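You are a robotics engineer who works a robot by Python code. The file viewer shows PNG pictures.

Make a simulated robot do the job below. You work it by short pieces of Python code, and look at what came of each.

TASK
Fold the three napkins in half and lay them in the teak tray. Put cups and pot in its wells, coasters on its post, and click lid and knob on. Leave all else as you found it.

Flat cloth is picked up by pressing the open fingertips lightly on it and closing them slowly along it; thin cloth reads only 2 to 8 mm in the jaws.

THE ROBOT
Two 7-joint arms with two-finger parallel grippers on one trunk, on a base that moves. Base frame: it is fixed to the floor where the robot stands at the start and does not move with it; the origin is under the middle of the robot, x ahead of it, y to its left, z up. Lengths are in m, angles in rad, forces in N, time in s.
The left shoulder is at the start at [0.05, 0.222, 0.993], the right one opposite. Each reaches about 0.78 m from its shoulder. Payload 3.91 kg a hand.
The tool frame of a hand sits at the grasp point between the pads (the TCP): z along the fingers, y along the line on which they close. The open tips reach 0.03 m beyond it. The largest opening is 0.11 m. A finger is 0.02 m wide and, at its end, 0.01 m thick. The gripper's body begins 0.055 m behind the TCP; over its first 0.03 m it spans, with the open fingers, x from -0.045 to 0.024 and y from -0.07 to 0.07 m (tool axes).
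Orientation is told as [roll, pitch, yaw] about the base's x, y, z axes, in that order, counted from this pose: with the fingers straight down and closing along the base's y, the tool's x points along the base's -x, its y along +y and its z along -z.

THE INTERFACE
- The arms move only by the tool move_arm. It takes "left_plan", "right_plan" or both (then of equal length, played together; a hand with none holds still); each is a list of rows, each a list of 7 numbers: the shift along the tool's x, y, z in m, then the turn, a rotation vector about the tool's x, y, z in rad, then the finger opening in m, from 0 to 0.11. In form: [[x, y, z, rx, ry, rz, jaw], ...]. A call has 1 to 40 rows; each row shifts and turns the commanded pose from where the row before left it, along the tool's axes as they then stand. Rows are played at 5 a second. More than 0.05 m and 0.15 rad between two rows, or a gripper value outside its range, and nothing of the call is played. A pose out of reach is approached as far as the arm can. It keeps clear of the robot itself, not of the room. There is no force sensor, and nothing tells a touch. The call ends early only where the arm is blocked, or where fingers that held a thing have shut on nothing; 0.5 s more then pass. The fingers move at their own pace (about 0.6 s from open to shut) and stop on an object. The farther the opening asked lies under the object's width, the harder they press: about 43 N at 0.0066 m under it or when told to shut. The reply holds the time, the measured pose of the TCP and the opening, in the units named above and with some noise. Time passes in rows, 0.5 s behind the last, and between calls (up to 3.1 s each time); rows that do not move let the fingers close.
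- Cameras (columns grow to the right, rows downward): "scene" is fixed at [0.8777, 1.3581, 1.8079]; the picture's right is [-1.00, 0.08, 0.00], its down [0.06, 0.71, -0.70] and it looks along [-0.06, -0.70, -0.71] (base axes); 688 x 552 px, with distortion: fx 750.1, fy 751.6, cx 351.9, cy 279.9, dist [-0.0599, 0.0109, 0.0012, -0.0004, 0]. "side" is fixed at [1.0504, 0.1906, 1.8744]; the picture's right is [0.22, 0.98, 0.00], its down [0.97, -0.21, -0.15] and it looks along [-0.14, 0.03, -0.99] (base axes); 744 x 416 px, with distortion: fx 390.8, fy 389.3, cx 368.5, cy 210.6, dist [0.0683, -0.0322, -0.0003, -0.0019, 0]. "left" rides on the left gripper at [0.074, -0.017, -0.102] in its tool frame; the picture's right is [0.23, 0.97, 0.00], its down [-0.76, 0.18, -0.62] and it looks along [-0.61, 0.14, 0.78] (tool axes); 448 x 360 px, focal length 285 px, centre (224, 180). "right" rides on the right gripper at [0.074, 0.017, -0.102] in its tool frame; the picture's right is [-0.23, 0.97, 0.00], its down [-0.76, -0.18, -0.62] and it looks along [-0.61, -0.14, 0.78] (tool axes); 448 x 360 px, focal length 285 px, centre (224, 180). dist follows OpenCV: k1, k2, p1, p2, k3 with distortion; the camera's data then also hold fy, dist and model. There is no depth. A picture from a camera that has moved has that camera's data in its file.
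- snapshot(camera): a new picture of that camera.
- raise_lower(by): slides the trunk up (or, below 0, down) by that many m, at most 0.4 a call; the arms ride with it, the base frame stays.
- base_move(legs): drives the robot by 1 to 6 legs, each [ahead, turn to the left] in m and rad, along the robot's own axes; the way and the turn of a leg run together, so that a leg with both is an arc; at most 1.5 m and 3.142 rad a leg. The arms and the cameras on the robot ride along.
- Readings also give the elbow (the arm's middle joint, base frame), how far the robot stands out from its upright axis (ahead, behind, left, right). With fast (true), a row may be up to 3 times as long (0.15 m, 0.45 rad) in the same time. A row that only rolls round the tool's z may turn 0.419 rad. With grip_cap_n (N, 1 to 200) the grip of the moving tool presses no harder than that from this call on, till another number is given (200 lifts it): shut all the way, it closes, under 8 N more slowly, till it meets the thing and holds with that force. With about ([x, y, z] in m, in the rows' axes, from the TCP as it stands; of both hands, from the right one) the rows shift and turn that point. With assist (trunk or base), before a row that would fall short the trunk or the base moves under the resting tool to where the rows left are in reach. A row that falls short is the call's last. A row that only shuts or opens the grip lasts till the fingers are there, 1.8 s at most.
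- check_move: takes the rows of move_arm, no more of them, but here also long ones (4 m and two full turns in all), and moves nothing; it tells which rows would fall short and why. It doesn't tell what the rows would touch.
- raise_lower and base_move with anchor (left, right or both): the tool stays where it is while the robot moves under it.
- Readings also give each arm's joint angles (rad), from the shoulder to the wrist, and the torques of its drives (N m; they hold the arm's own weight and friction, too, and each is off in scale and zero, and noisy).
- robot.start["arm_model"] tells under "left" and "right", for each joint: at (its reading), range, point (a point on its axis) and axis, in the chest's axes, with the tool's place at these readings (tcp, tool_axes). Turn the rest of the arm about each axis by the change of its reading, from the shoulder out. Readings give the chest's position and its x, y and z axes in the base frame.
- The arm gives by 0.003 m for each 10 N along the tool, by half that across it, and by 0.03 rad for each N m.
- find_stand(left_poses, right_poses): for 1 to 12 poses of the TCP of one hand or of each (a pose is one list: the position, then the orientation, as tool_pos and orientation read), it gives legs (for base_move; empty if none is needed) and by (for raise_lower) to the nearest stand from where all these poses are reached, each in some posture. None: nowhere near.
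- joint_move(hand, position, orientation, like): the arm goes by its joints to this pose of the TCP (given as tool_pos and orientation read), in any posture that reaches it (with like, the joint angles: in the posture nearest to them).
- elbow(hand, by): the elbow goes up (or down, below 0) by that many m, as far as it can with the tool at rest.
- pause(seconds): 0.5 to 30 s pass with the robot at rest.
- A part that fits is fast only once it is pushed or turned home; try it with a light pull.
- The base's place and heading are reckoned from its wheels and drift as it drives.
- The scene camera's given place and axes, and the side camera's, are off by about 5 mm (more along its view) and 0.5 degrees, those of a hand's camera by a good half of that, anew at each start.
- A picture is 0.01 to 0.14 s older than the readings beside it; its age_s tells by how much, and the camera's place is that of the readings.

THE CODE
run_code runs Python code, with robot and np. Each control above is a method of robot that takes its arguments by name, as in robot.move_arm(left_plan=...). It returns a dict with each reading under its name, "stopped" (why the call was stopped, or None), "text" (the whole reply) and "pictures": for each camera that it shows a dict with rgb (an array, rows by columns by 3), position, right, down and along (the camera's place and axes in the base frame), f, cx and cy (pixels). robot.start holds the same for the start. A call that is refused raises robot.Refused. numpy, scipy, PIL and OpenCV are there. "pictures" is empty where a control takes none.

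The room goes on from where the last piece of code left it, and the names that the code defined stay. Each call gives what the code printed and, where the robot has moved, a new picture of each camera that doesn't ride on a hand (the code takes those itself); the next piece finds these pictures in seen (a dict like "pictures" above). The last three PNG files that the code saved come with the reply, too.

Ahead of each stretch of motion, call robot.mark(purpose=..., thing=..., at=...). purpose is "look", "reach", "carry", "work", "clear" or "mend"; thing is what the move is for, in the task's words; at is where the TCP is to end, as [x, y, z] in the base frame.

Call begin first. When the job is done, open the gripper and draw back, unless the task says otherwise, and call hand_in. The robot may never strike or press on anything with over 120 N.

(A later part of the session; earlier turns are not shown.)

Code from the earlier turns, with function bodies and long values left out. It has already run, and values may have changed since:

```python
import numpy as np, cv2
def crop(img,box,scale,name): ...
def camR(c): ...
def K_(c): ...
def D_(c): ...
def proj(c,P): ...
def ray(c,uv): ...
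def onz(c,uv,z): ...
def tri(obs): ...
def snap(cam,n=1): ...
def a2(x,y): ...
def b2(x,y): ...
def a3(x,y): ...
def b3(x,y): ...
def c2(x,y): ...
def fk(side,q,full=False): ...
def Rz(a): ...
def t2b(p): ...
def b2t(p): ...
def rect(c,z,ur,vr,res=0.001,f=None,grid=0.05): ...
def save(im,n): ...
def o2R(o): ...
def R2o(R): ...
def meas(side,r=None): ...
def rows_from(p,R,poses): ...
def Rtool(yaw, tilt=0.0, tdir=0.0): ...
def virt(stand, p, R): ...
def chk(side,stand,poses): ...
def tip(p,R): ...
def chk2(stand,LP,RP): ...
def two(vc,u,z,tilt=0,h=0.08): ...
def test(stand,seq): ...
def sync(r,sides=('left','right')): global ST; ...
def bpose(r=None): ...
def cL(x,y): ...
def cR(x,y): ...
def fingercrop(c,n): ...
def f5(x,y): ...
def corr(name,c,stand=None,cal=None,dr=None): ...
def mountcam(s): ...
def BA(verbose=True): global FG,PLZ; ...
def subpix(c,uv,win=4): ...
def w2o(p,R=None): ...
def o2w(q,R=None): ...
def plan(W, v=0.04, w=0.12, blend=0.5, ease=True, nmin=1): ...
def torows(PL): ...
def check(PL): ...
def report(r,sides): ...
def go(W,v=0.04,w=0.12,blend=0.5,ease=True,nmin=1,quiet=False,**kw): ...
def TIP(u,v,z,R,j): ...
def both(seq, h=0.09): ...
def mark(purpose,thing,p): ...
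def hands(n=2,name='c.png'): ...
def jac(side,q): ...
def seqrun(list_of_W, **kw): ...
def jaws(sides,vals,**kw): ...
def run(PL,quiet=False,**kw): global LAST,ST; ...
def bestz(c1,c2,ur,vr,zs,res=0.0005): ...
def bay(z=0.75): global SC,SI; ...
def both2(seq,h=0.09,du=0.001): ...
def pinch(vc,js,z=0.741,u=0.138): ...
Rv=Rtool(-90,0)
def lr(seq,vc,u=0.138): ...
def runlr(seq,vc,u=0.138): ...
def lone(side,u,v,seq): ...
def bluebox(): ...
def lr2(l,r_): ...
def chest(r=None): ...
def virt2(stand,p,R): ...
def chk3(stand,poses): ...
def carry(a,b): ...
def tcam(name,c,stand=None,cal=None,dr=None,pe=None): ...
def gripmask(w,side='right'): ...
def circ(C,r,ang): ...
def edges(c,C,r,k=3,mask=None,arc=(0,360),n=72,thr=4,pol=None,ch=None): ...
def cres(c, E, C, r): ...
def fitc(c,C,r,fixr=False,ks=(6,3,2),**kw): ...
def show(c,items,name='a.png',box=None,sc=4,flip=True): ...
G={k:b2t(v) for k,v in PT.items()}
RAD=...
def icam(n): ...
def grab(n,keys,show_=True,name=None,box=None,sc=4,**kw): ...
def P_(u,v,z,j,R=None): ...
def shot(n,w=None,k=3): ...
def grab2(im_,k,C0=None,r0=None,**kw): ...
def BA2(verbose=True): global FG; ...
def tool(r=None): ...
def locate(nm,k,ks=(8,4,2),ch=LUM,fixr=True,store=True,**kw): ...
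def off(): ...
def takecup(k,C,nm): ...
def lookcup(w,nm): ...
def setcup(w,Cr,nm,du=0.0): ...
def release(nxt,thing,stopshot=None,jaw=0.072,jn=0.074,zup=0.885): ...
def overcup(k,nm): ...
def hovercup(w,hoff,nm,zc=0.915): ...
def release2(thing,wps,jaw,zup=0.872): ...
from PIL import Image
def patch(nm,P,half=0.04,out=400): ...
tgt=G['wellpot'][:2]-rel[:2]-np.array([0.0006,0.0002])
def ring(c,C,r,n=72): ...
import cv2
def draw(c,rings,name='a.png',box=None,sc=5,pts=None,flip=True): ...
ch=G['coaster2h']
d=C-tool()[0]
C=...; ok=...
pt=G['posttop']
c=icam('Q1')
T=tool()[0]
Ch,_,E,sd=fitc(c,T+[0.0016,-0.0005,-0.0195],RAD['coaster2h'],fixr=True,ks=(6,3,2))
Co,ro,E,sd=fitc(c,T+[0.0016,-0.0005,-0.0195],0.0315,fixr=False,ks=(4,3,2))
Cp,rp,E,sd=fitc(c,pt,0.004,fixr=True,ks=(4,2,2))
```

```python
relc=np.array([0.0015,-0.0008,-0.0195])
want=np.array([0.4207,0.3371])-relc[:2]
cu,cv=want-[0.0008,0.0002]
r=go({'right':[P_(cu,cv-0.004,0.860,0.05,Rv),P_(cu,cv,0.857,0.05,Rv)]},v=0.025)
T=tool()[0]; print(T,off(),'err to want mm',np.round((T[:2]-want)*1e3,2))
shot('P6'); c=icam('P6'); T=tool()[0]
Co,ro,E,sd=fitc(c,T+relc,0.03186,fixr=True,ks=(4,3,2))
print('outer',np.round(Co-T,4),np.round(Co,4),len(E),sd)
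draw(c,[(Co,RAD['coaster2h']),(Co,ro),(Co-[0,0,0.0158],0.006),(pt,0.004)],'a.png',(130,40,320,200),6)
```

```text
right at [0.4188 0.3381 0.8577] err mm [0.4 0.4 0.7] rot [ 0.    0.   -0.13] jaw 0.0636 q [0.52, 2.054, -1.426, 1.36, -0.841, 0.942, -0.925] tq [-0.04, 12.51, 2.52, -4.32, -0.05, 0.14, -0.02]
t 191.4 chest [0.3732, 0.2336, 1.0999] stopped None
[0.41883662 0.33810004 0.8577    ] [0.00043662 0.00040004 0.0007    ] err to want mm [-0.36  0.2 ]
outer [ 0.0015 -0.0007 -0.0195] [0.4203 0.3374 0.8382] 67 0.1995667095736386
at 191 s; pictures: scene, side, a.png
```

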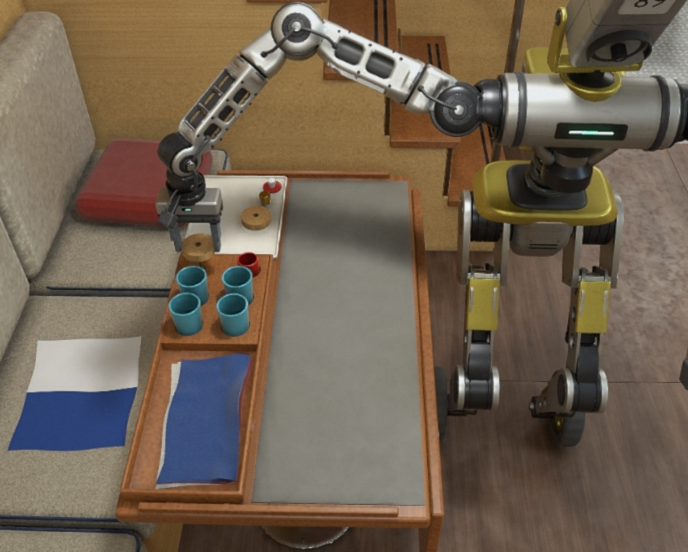

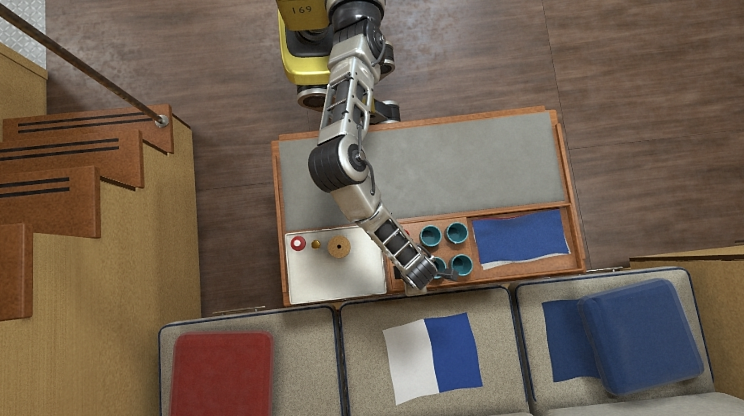

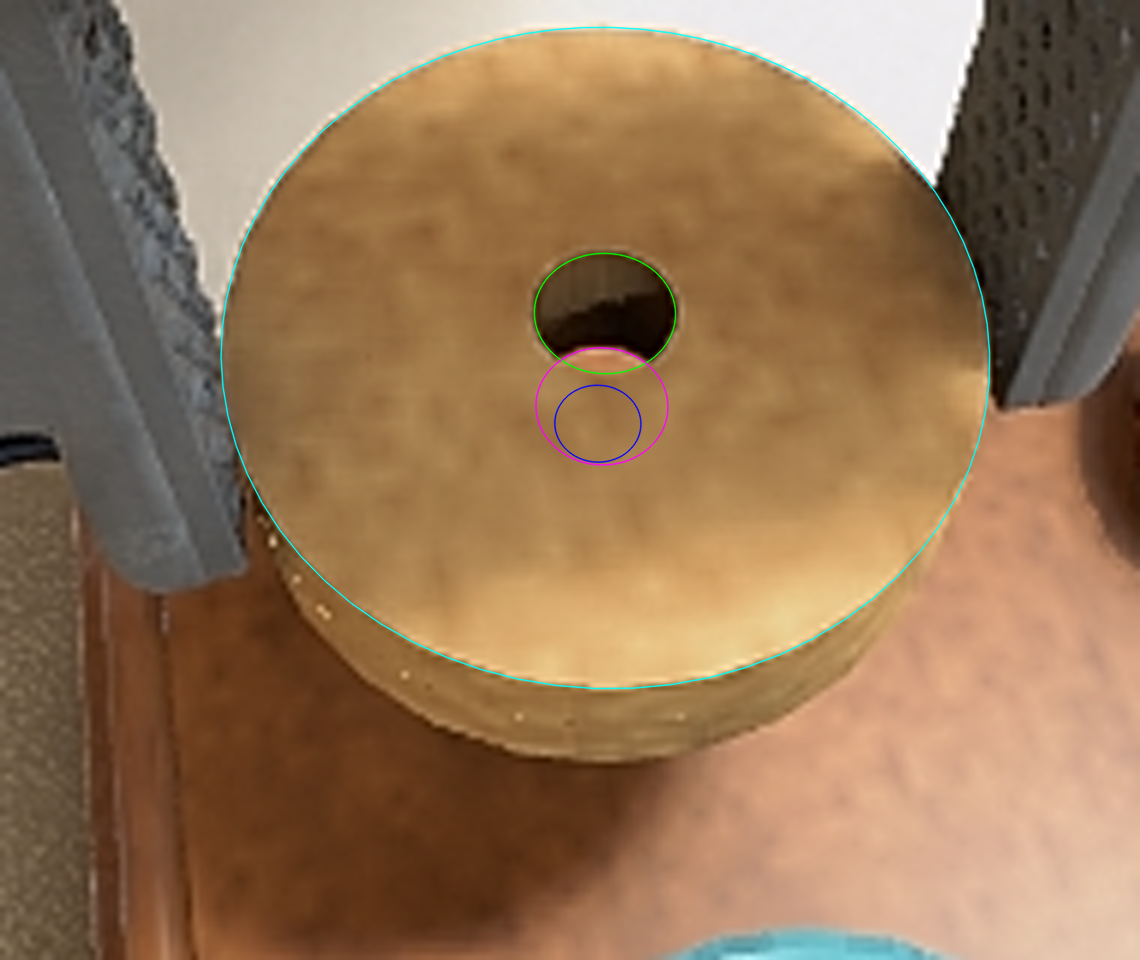

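```python
cu+=0.0002; cv-=0.0002
r=go({'right':[P_(cu,cv,0.841,0.05,Rv)]},v=0.006)
T=tool()[0]; print(T,off())
shot('P6b'); c=icam('P6b'); T=tool()[0]
Co,ro,E,sd=fitc(c,T+relc,0.03186,fixr=True,ks=(4,3,2))
print('outer',np.round(Co-T,4),np.round(Co,4),len(E),sd)
draw(c,[(Co,RAD['coaster2h']),(Co,ro),(pt,0.004)],'b.png',(130,40,320,200),5)
if off()[2]<0.0015 and np.linalg.norm((Co-T-relc)[:2])<0.001 and sd<0.35:
    r=go({'right':[P_(cu,cv,0.8042,0.05,Rv)]},v=0.012)
    T=tool()[0]; print(T,off())
    shot('S6'); c=icam('S6'); T=tool()[0]
    Co,ro,E,sd=fitc(c,T+relc,0.03186,fixr=True,ks=(4,3,2))
    print('outer',np.round(Co-T,4),np.round(Co,4),len(E),sd)
    draw(c,[(Co,RAD['coaster2h']),(Co,ro),(pt,0.004)],'a.png',(110,20,340,220),5)
```

```text
right at [0.4189 0.3383 0.8419] err mm [0.3 0.8 0.9] rot [ 0.13  0.1  -0.13] jaw 0.0636 q [0.524, 2.023, -1.454, 1.349, -0.838, 0.909, -0.929] tq [0.39, 12.49, 2.23, -4.03, -0.04, 0.06, -0.05]
t 192.4 chest [0.3733, 0.2336, 1.0999] stopped None
[0.41890861 0.33831174 0.8419    ] [0.00030861 0.00081174 0.0009    ]
outer [ 0.0016 -0.0007 -0.0195] [0.4205 0.3376 0.8224] 69 0.2342359123587376
right at [0.4193 0.338  0.8054] err mm [0.7 0.5 1.2] rot [ 0.11 -0.02 -0.13] jaw 0.0636 q [0.527, 1.943, -1.517, 1.307, -0.822, 0.838, -0.942] tq [0.48, 12.14, 2.05, -3.67, 0.0, 0.05, -0.09]
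t 193.6 chest [0.3731, 0.2336, 1.1] stopped None
[0.41926002 0.33795606 0.8054    ] [0.00066002 0.00045606 0.0012    ]
outer [ 0.0016 -0.0008 -0.0195] [0.4209 0.3372 0.7859] 60 0.17865598411119354
at 194 s; pictures: scene, side, b.png, a.png
```

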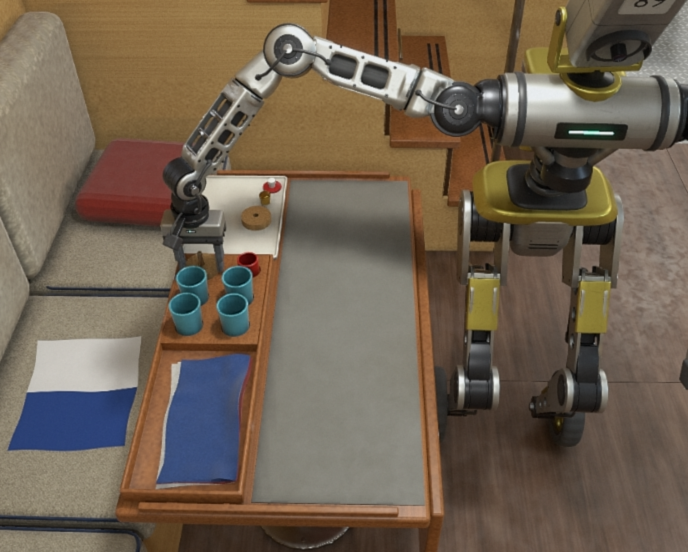

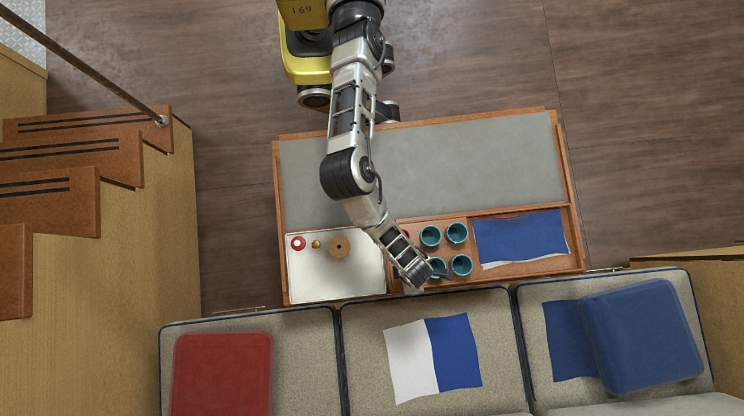

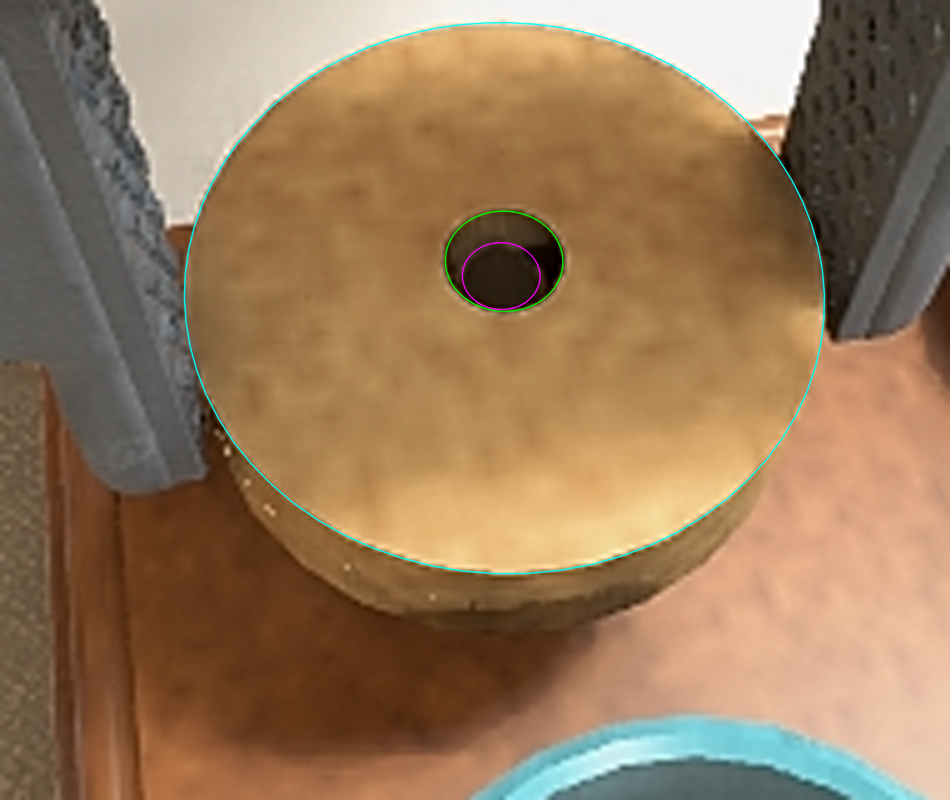

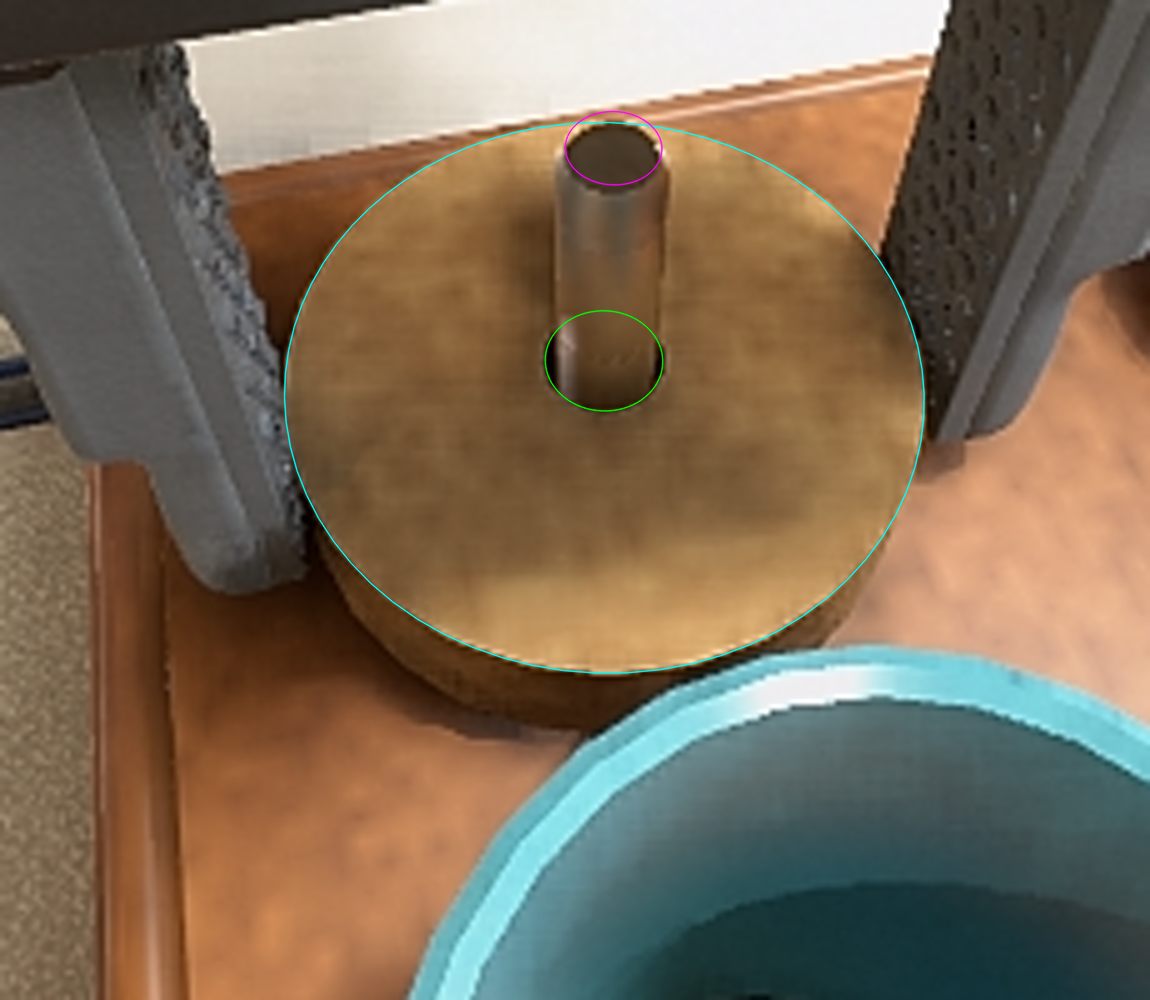

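```python
mark('clear','coaster',[cu,cv,0.84])
r=go({'right':[P_(cu,cv,0.8042,0.075,Rv)]},nmin=2,quiet=True)
ch=G['coaster1h']
mark('reach','coaster',[ch[0]-0.002,ch[1],0.7805])
r=go({'right':[P_(cu,cv,0.832,0.075,Rv),P_(cu-0.002,0.29,0.842,0.075,Rv),P_(ch[0]-0.002,ch[1]+0.015,0.822,0.075,Rv),P_(ch[0]-0.002,ch[1],0.80,0.075,Rv)]},v=0.035)
print(tool()[0],off())
shot('H10')
C,ok,items=locate('H10','coaster1h',store=False)
c=icam('H10')
draw(c,[(C,RAD['coaster1h']),(C,0.03186)],'a.png',(60,0,400,240),4)
```

```text
right at [0.3339 0.159  0.8002] err mm [ 0.5 -0.1  0.2] rot [ 0.17 -0.02 -0.13] jaw 0.0755 q [0.801, 2.325, -2.079, 1.696, -0.791, 0.562, -1.251] tq [-5.46, 8.13, 1.43, -2.8, 0.0, 0.14, -0.06]
t 196.6 chest [0.3733, 0.2336, 1.1004] stopped None
[0.33390406 0.15904745 0.8002    ] [ 4.94391031e-04 -6.70320200e-05  2.00000000e-04]
H10 coaster1h offset mm [-0.3 -0.3] r 5.91 n 72 sd 0.08 from tool [  1.2  -0.3 -39.1]
at 197 s; pictures: scene, side, a.png
```

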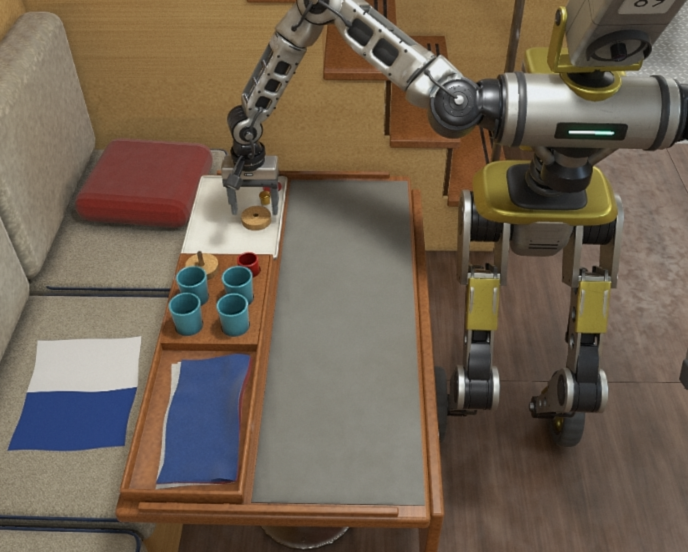

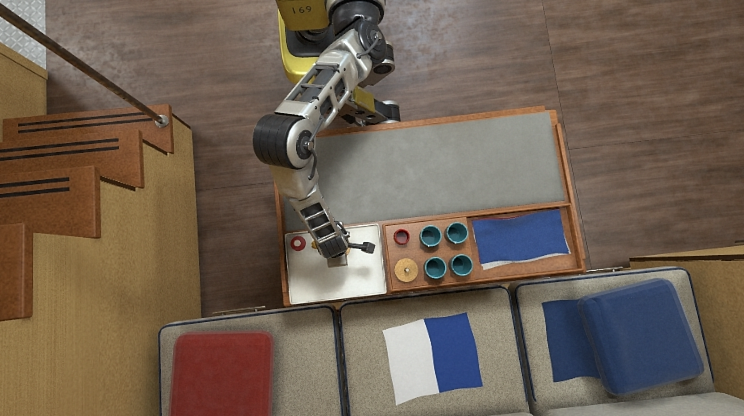

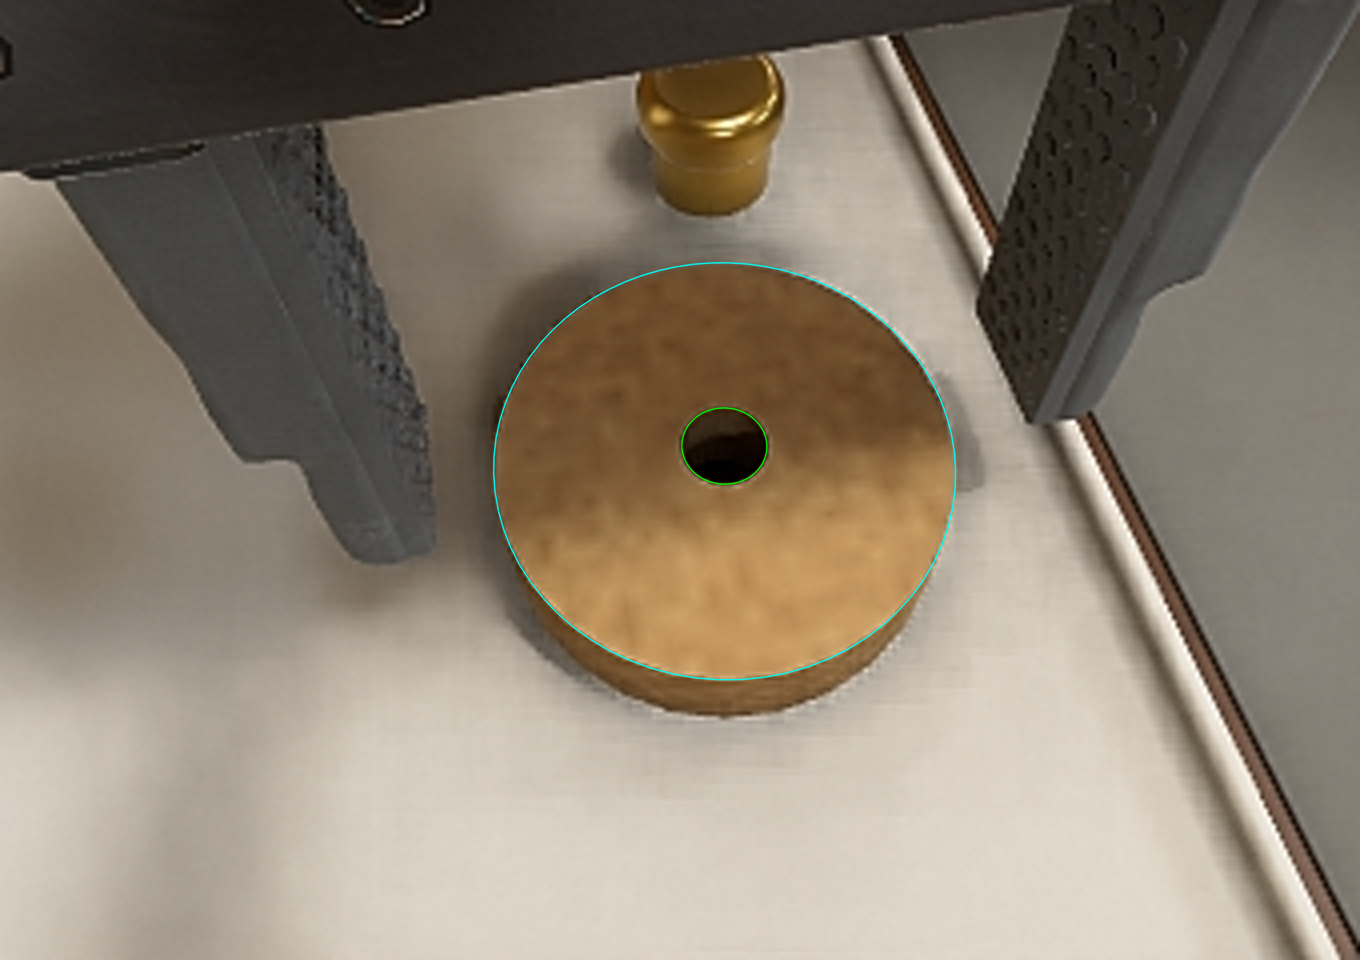

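```python
r=go({'right':[P_(ch[0]-0.0022,ch[1]-0.0006,0.780,0.0715,Rv)]},v=0.02)
print(tool()[0],off())
shot('T7a')
C,ok,items=locate('T7a','coaster1h',store=False)
d=C-tool()[0]
if ok and abs(d[0]-0.0014)<0.002 and abs(d[1])<0.002 and off()[2]<0.0012:
    r=jaws(('right',),[0.05],grip_cap_n=14)
    print(tool()[0],off())
    shot('T7b')
    C,ok,items=locate('T7b','coaster1h',store=False)
    c=icam('T7b')
else: c=icam('T7a')
draw(c,[(C,RAD['coaster1h']),(C,0.03186)],'a.png',(60,0,400,240),4)
```

```text
right at [0.3338 0.1592 0.7807] err mm [0.6 0.7 0.7] rot [ 0.11 -0.02 -0.13] jaw 0.0726 q [0.838, 2.276, -2.133, 1.669, -0.791, 0.524, -1.25] tq [-5.51, 8.47, 1.31, -2.34, -0.05, 0.07, 0.0]
t 197.5 chest [0.3732, 0.2336, 1.1004] stopped None
[0.3337779  0.15923206 0.7807    ] [0.00056823 0.00071758 0.0007    ]
T7a coaster1h offset mm [-0.6  0. ] r 5.91 n 72 sd 0.07 from tool [  1.   -0.1 -19.6]
right at [0.3338 0.1592 0.7807] err mm [0.6 0.7 0.7] rot [ 0.11 -0.02 -0.13] jaw 0.0636 q [0.836, 2.276, -2.133, 1.669, -0.791, 0.524, -1.25] tq [-4.74, 8.41, 1.12, -2.95, -0.01, 0.16, -0.09]
t 198.4 chest [0.3733, 0.2336, 1.1003] stopped None
[0.3337779  0.15923206 0.7807    ] [0.00056823 0.00071758 0.0007    ]
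T7b coaster1h offset mm [0.1 0. ] r 5.91 n 72 sd 0.08 from tool [  1.7  -0.1 -19.6]
at 198 s; pictures: scene, side, a.png
```

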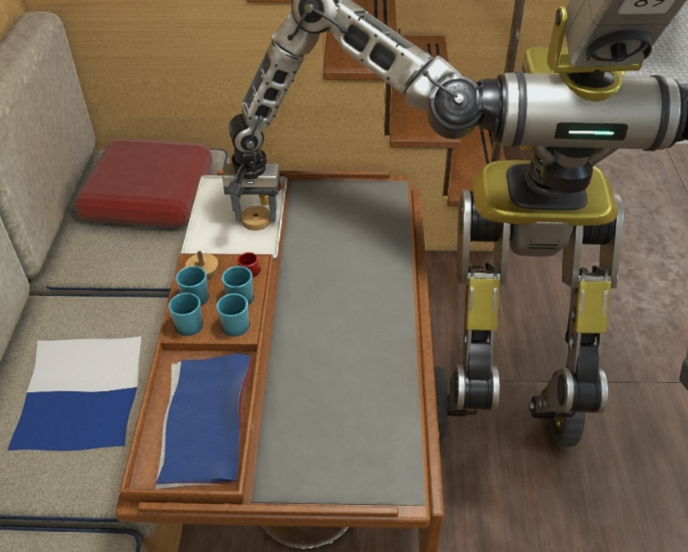

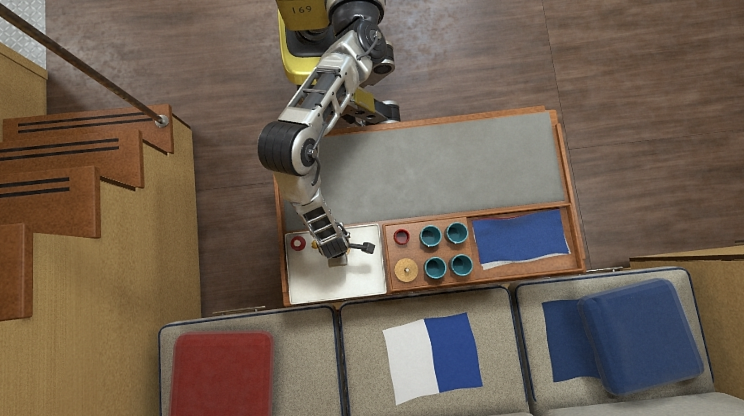

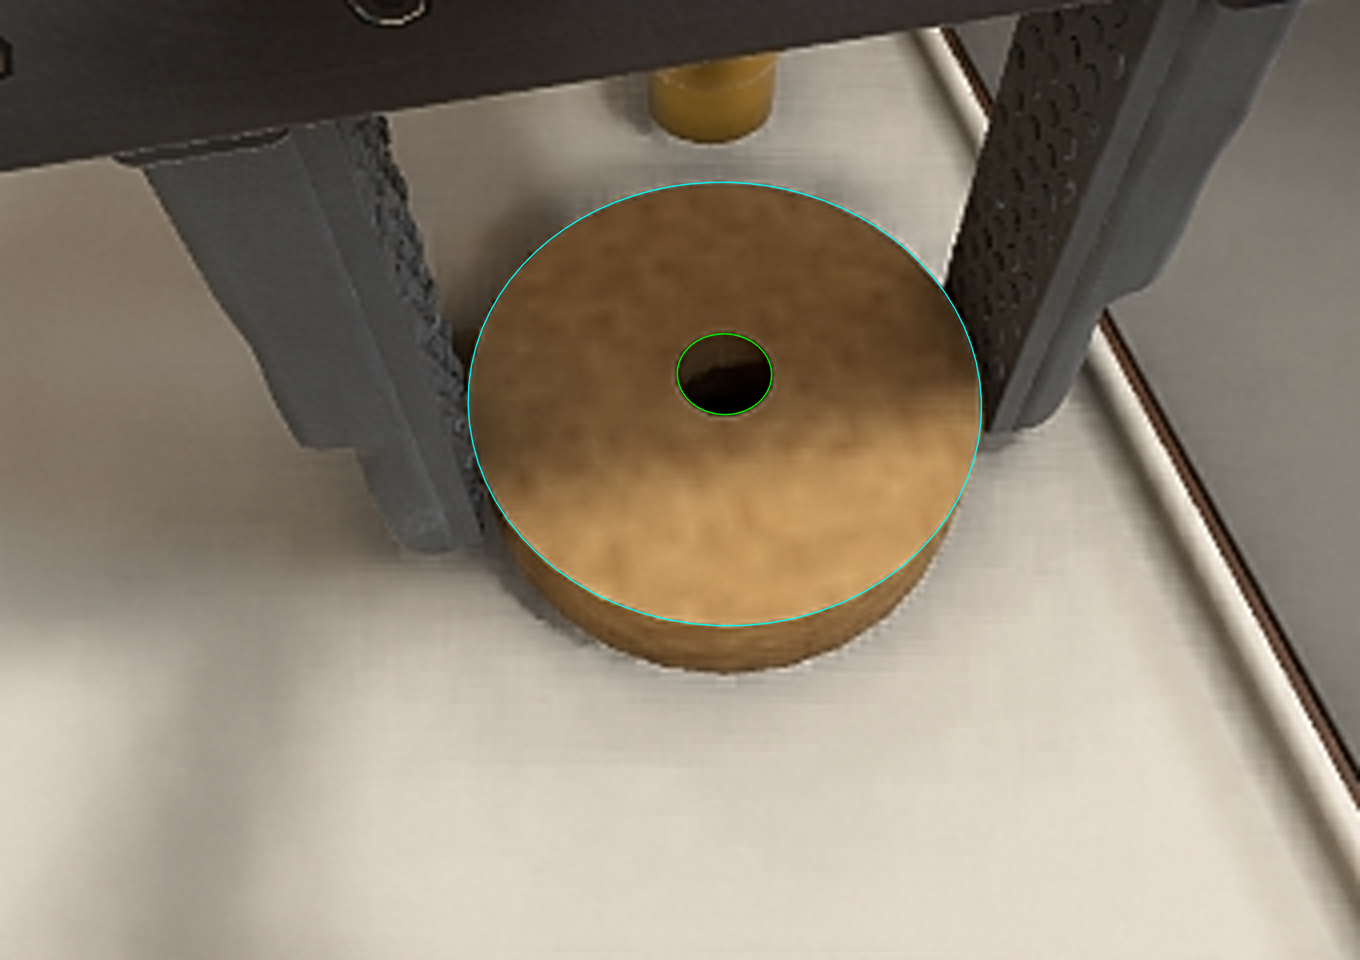

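```python
relc=np.array([0.0016,0.0000,-0.0196])
want=np.array([0.4207,0.3372])-relc[:2]
cu,cv=want-[0.0004,0.0005]
mark('carry','coaster',[cu,cv,0.8205])
r=go({'right':[P_(ch[0]-0.0022,ch[1]-0.0006,0.803,0.05,Rv),P_(0.405,0.265,0.860,0.05,Rv),P_(cu,cv-0.015,0.861,0.05,Rv),P_(cu,cv,0.857,0.05,Rv)]},v=0.03)
T=tool()[0]; print(T,off(),'err to want mm',np.round((T[:2]-want)*1e3,2))
shot('P7'); c=icam('P7'); T=tool()[0]
Co,ro,E,sd=fitc(c,T+relc,0.03186,fixr=True,ks=(4,3,2))
print('outer',np.round(Co-T,4),np.round(Co,4),len(E),sd)
draw(c,[(Co,RAD['coaster2h']),(Co,ro),(Co-[0,0,0.0158],0.006),(pt,0.004)],'a.png',(130,20,320,200),5)
```

```text
right at [0.4193 0.3371 0.8572] err mm [0.6 0.4 0.2] rot [ 0.    0.   -0.13] jaw 0.0636 q [0.487, 2.056, -1.421, 1.36, -0.81, 0.927, -0.941] tq [0.86, 12.64, 2.05, -4.01, 0.11, 0.06, -0.12]
t 200.7 chest [0.3732, 0.2336, 1.1003] stopped None
[0.41928283 0.33705081 0.8572    ] [0.00058283 0.00035081 0.0002    ] err to want mm [ 0.18 -0.15]
outer [ 0.0016 -0.0001 -0.0196] [0.4209 0.337  0.8376] 68 0.20596768500483806
at 201 s; pictures: scene, side, a.png
```

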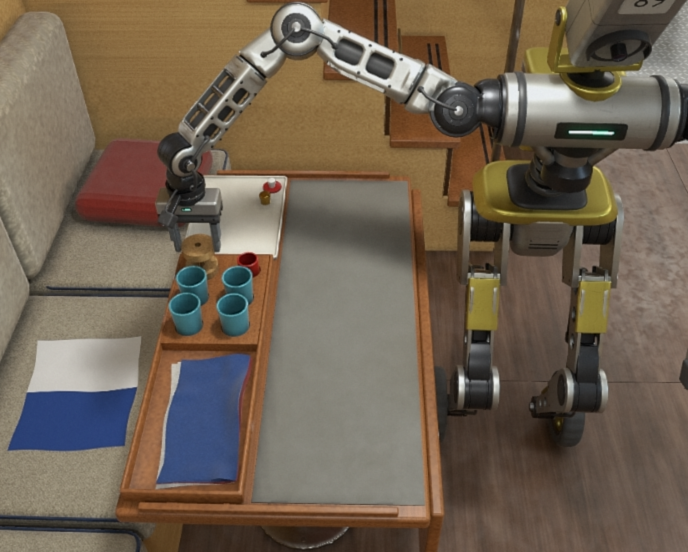

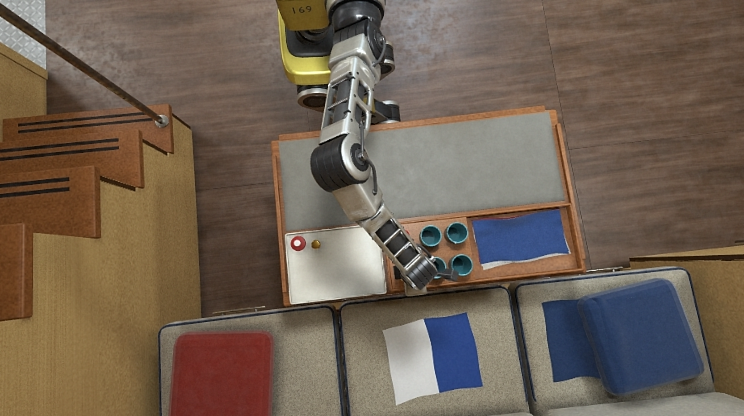

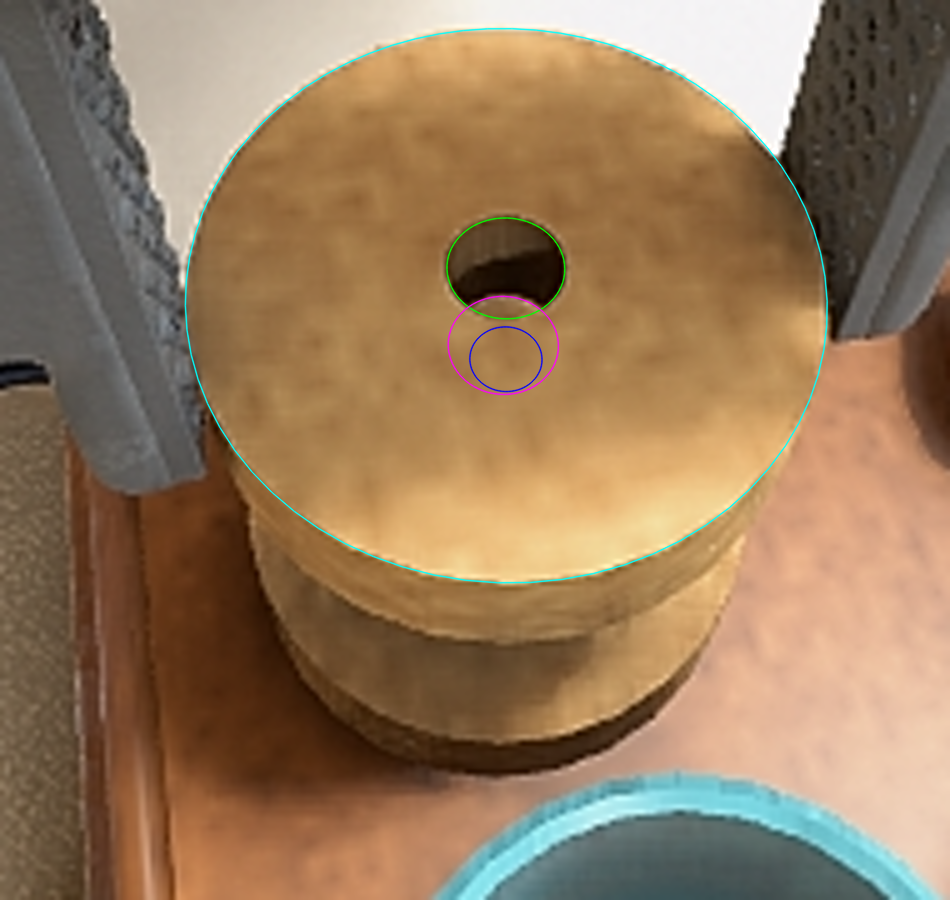

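```python
cu-=0.0002
r=go({'right':[P_(cu,cv,0.841,0.05,Rv)]},v=0.007)
T=tool()[0]; print(T,off())
shot('P7b'); c=icam('P7b'); T=tool()[0]
Co,ro,E,sd=fitc(c,T+relc,0.03186,fixr=True,ks=(4,3,2))
print('outer',np.round(Co-T,4),np.round(Co,4),len(E),sd)
if off()[2]<0.0015 and np.linalg.norm((Co-T-relc)[:2])<0.001 and sd<0.35:
    r=go({'right':[P_(cu,cv,0.8203,0.05,Rv)]},v=0.012)
    T=tool()[0]; print(T,off())
    shot('S7'); c=icam('S7'); T=tool()[0]
    Co,ro,E,sd=fitc(c,T+relc,0.03186,fixr=True,ks=(4,3,2))
    print('outer',np.round(Co-T,4),np.round(Co,4),len(E),sd)
draw(c,[(Co,RAD['coaster2h']),(Co,ro),(pt,0.004)],'a.png',(110,20,340,220),5)
```

```text
right at [0.4193 0.3371 0.8418] err mm [0.8 0.4 0.8] rot [ 0.11 -0.02 -0.13] jaw 0.0636 q [0.49, 2.025, -1.447, 1.347, -0.806, 0.895, -0.946] tq [-0.2, 12.7, 2.32, -3.42, -0.07, 0.03, -0.03]
t 201.8 chest [0.3732, 0.2336, 1.1003] stopped None
[0.41928283 0.33705081 0.8418    ] [0.00078283 0.00035081 0.0008    ]
outer [ 0.0016  0.     -0.0196] [0.4209 0.3371 0.8222] 68 0.18991349651394446
right at [0.4192 0.3369 0.8215] err mm [0.7 0.2 1.2] rot [ 0.11 -0.02 -0.13] jaw 0.0636 q [0.492, 1.981, -1.48, 1.328, -0.801, 0.855, -0.951] tq [0.81, 12.29, 2.03, -3.48, -0.01, -0.01, -0.06]
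t 202.7 chest [0.3731, 0.2336, 1.1004] stopped None
[0.4191973  0.33693818 0.8215    ] [0.0006973  0.00023818 0.0012    ]
outer [ 0.0016 -0.0001 -0.0196] [0.4208 0.3368 0.8019] 67 0.23752822991288672
at 203 s; pictures: scene, side, a.png
```

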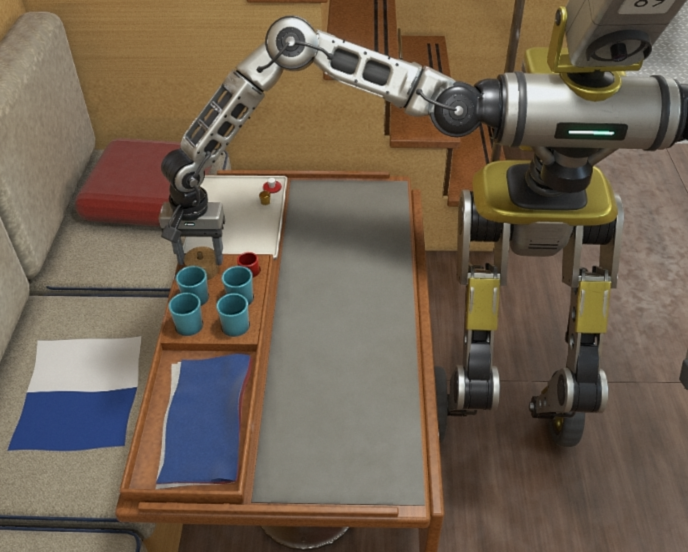

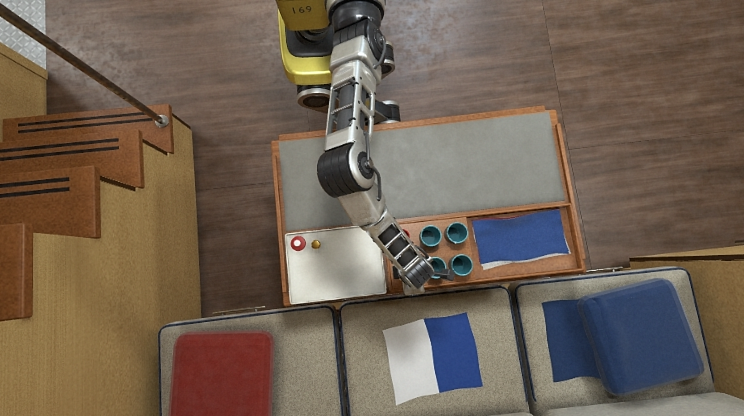

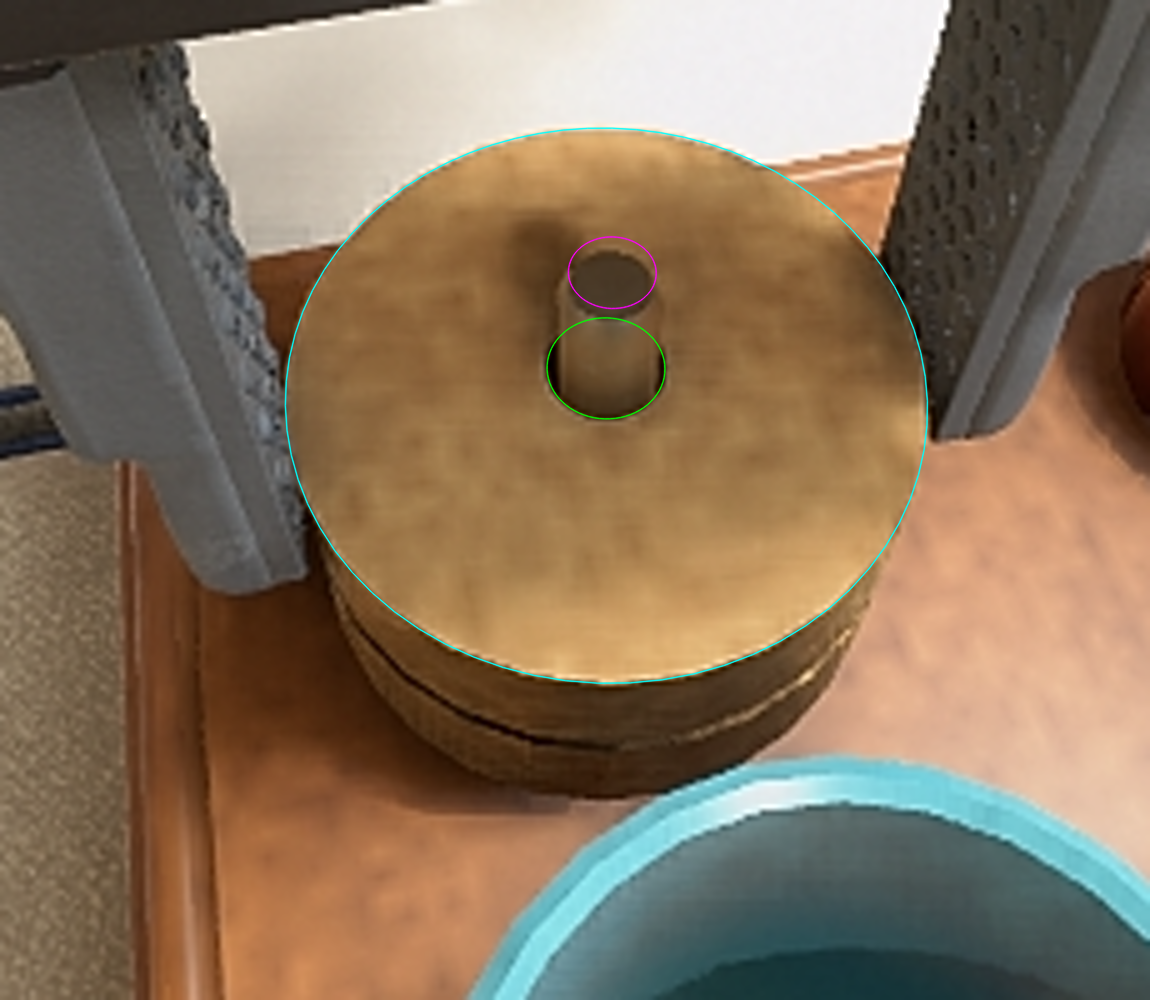

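```python
def multi(names,P,rings,half=0.03,out=520,name='a.png',cols=3):
    ims=[]
    for n in names:
        c=icam(n); p=np.ravel(proj(c,np.array(P))); d=np.linalg.norm(np.array(P)-c['position'])
        h=int(half/d*c['f']*1.15)
        x0=int(np.clip(p[0]-h,0,448-2*h)); y0=int(np.clip(p[1]-h,0,360-2*h))
        sc=max(2,int(round(out/(2*h))))
        im=draw(c,rings,None,(x0,y0,x0+2*h,y0+2*h),sc)
        ims.append(im.resize((out,out),Image.LANCZOS))
    rows=(len(ims)+cols-1)//cols
    W_=Image.new('RGB',(out*cols,out*rows))
    for i,im in enumerate(ims): W_.paste(im,(out*(i%cols),out*(i//cols)))
    W_.save(name)
multi(['H6','T1b','H8','T5b','H5','H4'],[0.311,0.043,0.756],[])
multi(['T2a','H5','T5b','H10','T7b','T1b'],[0.321,0.095,0.756],[],half=0.022,name='b.png')
```

```text
at 203 s; pictures: a.png, b.png
```

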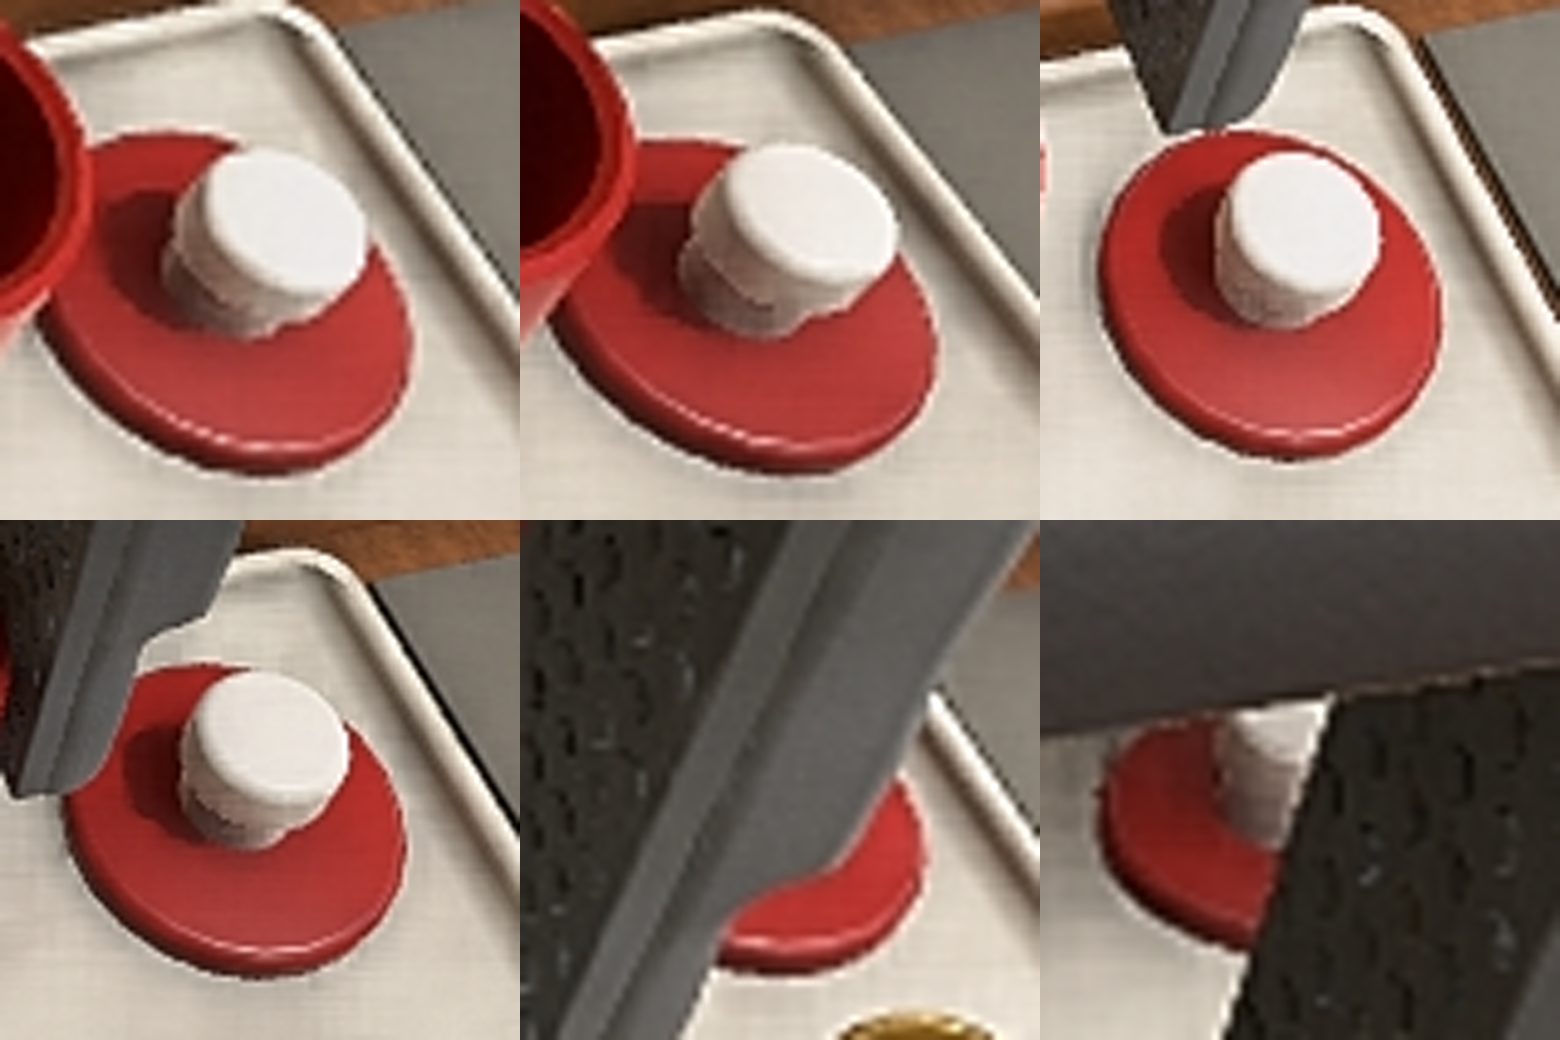

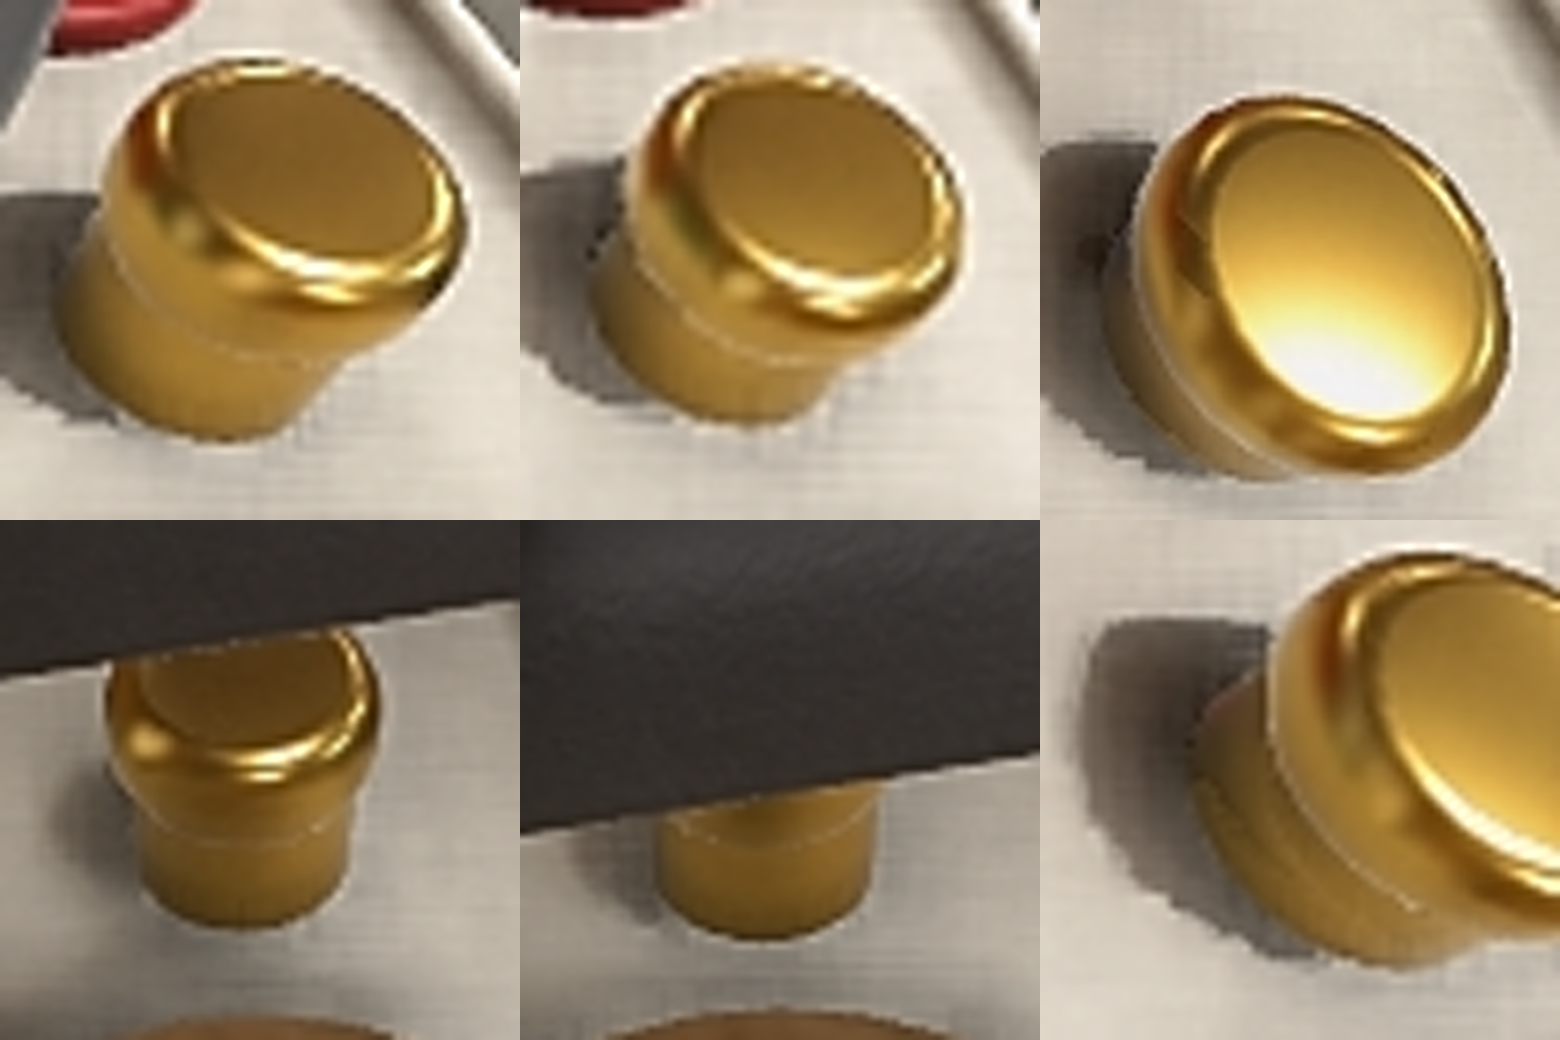

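```python
from scipy.optimize import least_squares
from scipy import ndimage as ndi
def contour(c,f,thr,P,half):
    p=np.ravel(proj(c,np.array(P))); d=np.linalg.norm(np.array(P)-c['position']); h=int(half/d*c['f']*1.3)
    x0=max(0,int(p[0])-h);y0=max(0,int(p[1])-h);x1=min(448,int(p[0])+h);y1=min(360,int(p[1])+h)
    A=f(c['rgb'][y0:y1,x0:x1].astype(np.float32))
    S=6
    B=cv2.resize(A,None,fx=S,fy=S,interpolation=cv2.INTER_LINEAR)
    cs,_=cv2.findContours((B>thr).astype(np.uint8),cv2.RETR_LIST,cv2.CHAIN_APPROX_NONE)
    pts=np.vstack([k[::5,0,:] for k in cs if len(k)>60]).astype(float)
    m=(pts[:,0]>3)&(pts[:,1]>3)&(pts[:,0]<B.shape[1]-4)&(pts[:,1]<B.shape[0]-4)
    return (pts[m]+.5)/S-.5+[x0,y0]
def rays(c,pts):
    D=np.array([np.ravel(onz(c,p,0.0))-c['position'] for p in pts]); return D/np.linalg.norm(D,axis=1)[:,None]
def sd_cyl(rho,z,r,z0,z1,rd):
    a=rho-(r-rd); b=np.abs(z-(z0+z1)/2)-((z1-z0)/2-rd)
    return np.hypot(np.maximum(a,0),np.maximum(b,0))+np.minimum(np.maximum(a,b),0)-rd
def silres(o,D,uv,cyls,zr):
    zs=np.linspace(zr[0],zr[1],260)
    t=(zs[None,:]-o[2])/D[:,2:3]
    X=o[0]+t*D[:,0:1]-uv[0]; Y=o[1]+t*D[:,1:2]-uv[1]
    rho=np.hypot(X,Y); Z=np.broadcast_to(zs,rho.shape)
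    return np.min([sd_cyl(rho,Z,*k).min(1) for k in cyls],axis=0)
fred=lambda A:(A[...,0]-A[...,1])/(A[...,0]+A[...,1]+30)
fr2=lambda A:-(A[...,1])
LV={}
for n in ['H6','T1b','H8','T5a','T5b','H5','H4']:
    c=icam(n); pts=contour(c,fr2,-125,[0.311,0.043,0.75],0.026); LV[n]=(c['position'],rays(c,pts),pts)
def resl(x):
    return np.concatenate([silres(o,D,x[:2],[(x[2],x[3],x[4],0.001)],(0.735,0.775)) for o,D,_ in LV.values()])*1e3
x=np.array([0.311,0.043,0.020,0.746,0.751])
for fs in (1.0,0.4,0.15):
    s=least_squares(resl,x,loss='cauchy',f_scale=fs,x_scale=1e-3,diff_step=None); x=s.x
    print(np.round(x,4),(np.abs(s.fun)<0.4).sum(),len(s.fun),np.std(s.fun[np.abs(s.fun)<0.5]))
xl=x
multi(['H6','T1b','H8','T5b','H5','H4'],[0.311,0.043,0.756],[(np.r_[x[:2],x[3]],x[2]),(np.r_[x[:2],x[4]],x[2])])
```

```text
[0.3117 0.0448 0.0435 0.7572 0.7574] 2818 2829 0.01011473339760239
[0.3116 0.0449 0.0441 0.7572 0.7574] 2820 2829 0.014587645380185801
[0.3116 0.0453 0.0454 0.7572 0.7574] 2824 2829 0.005453597915607494
at 203 s; pictures: a.png
```

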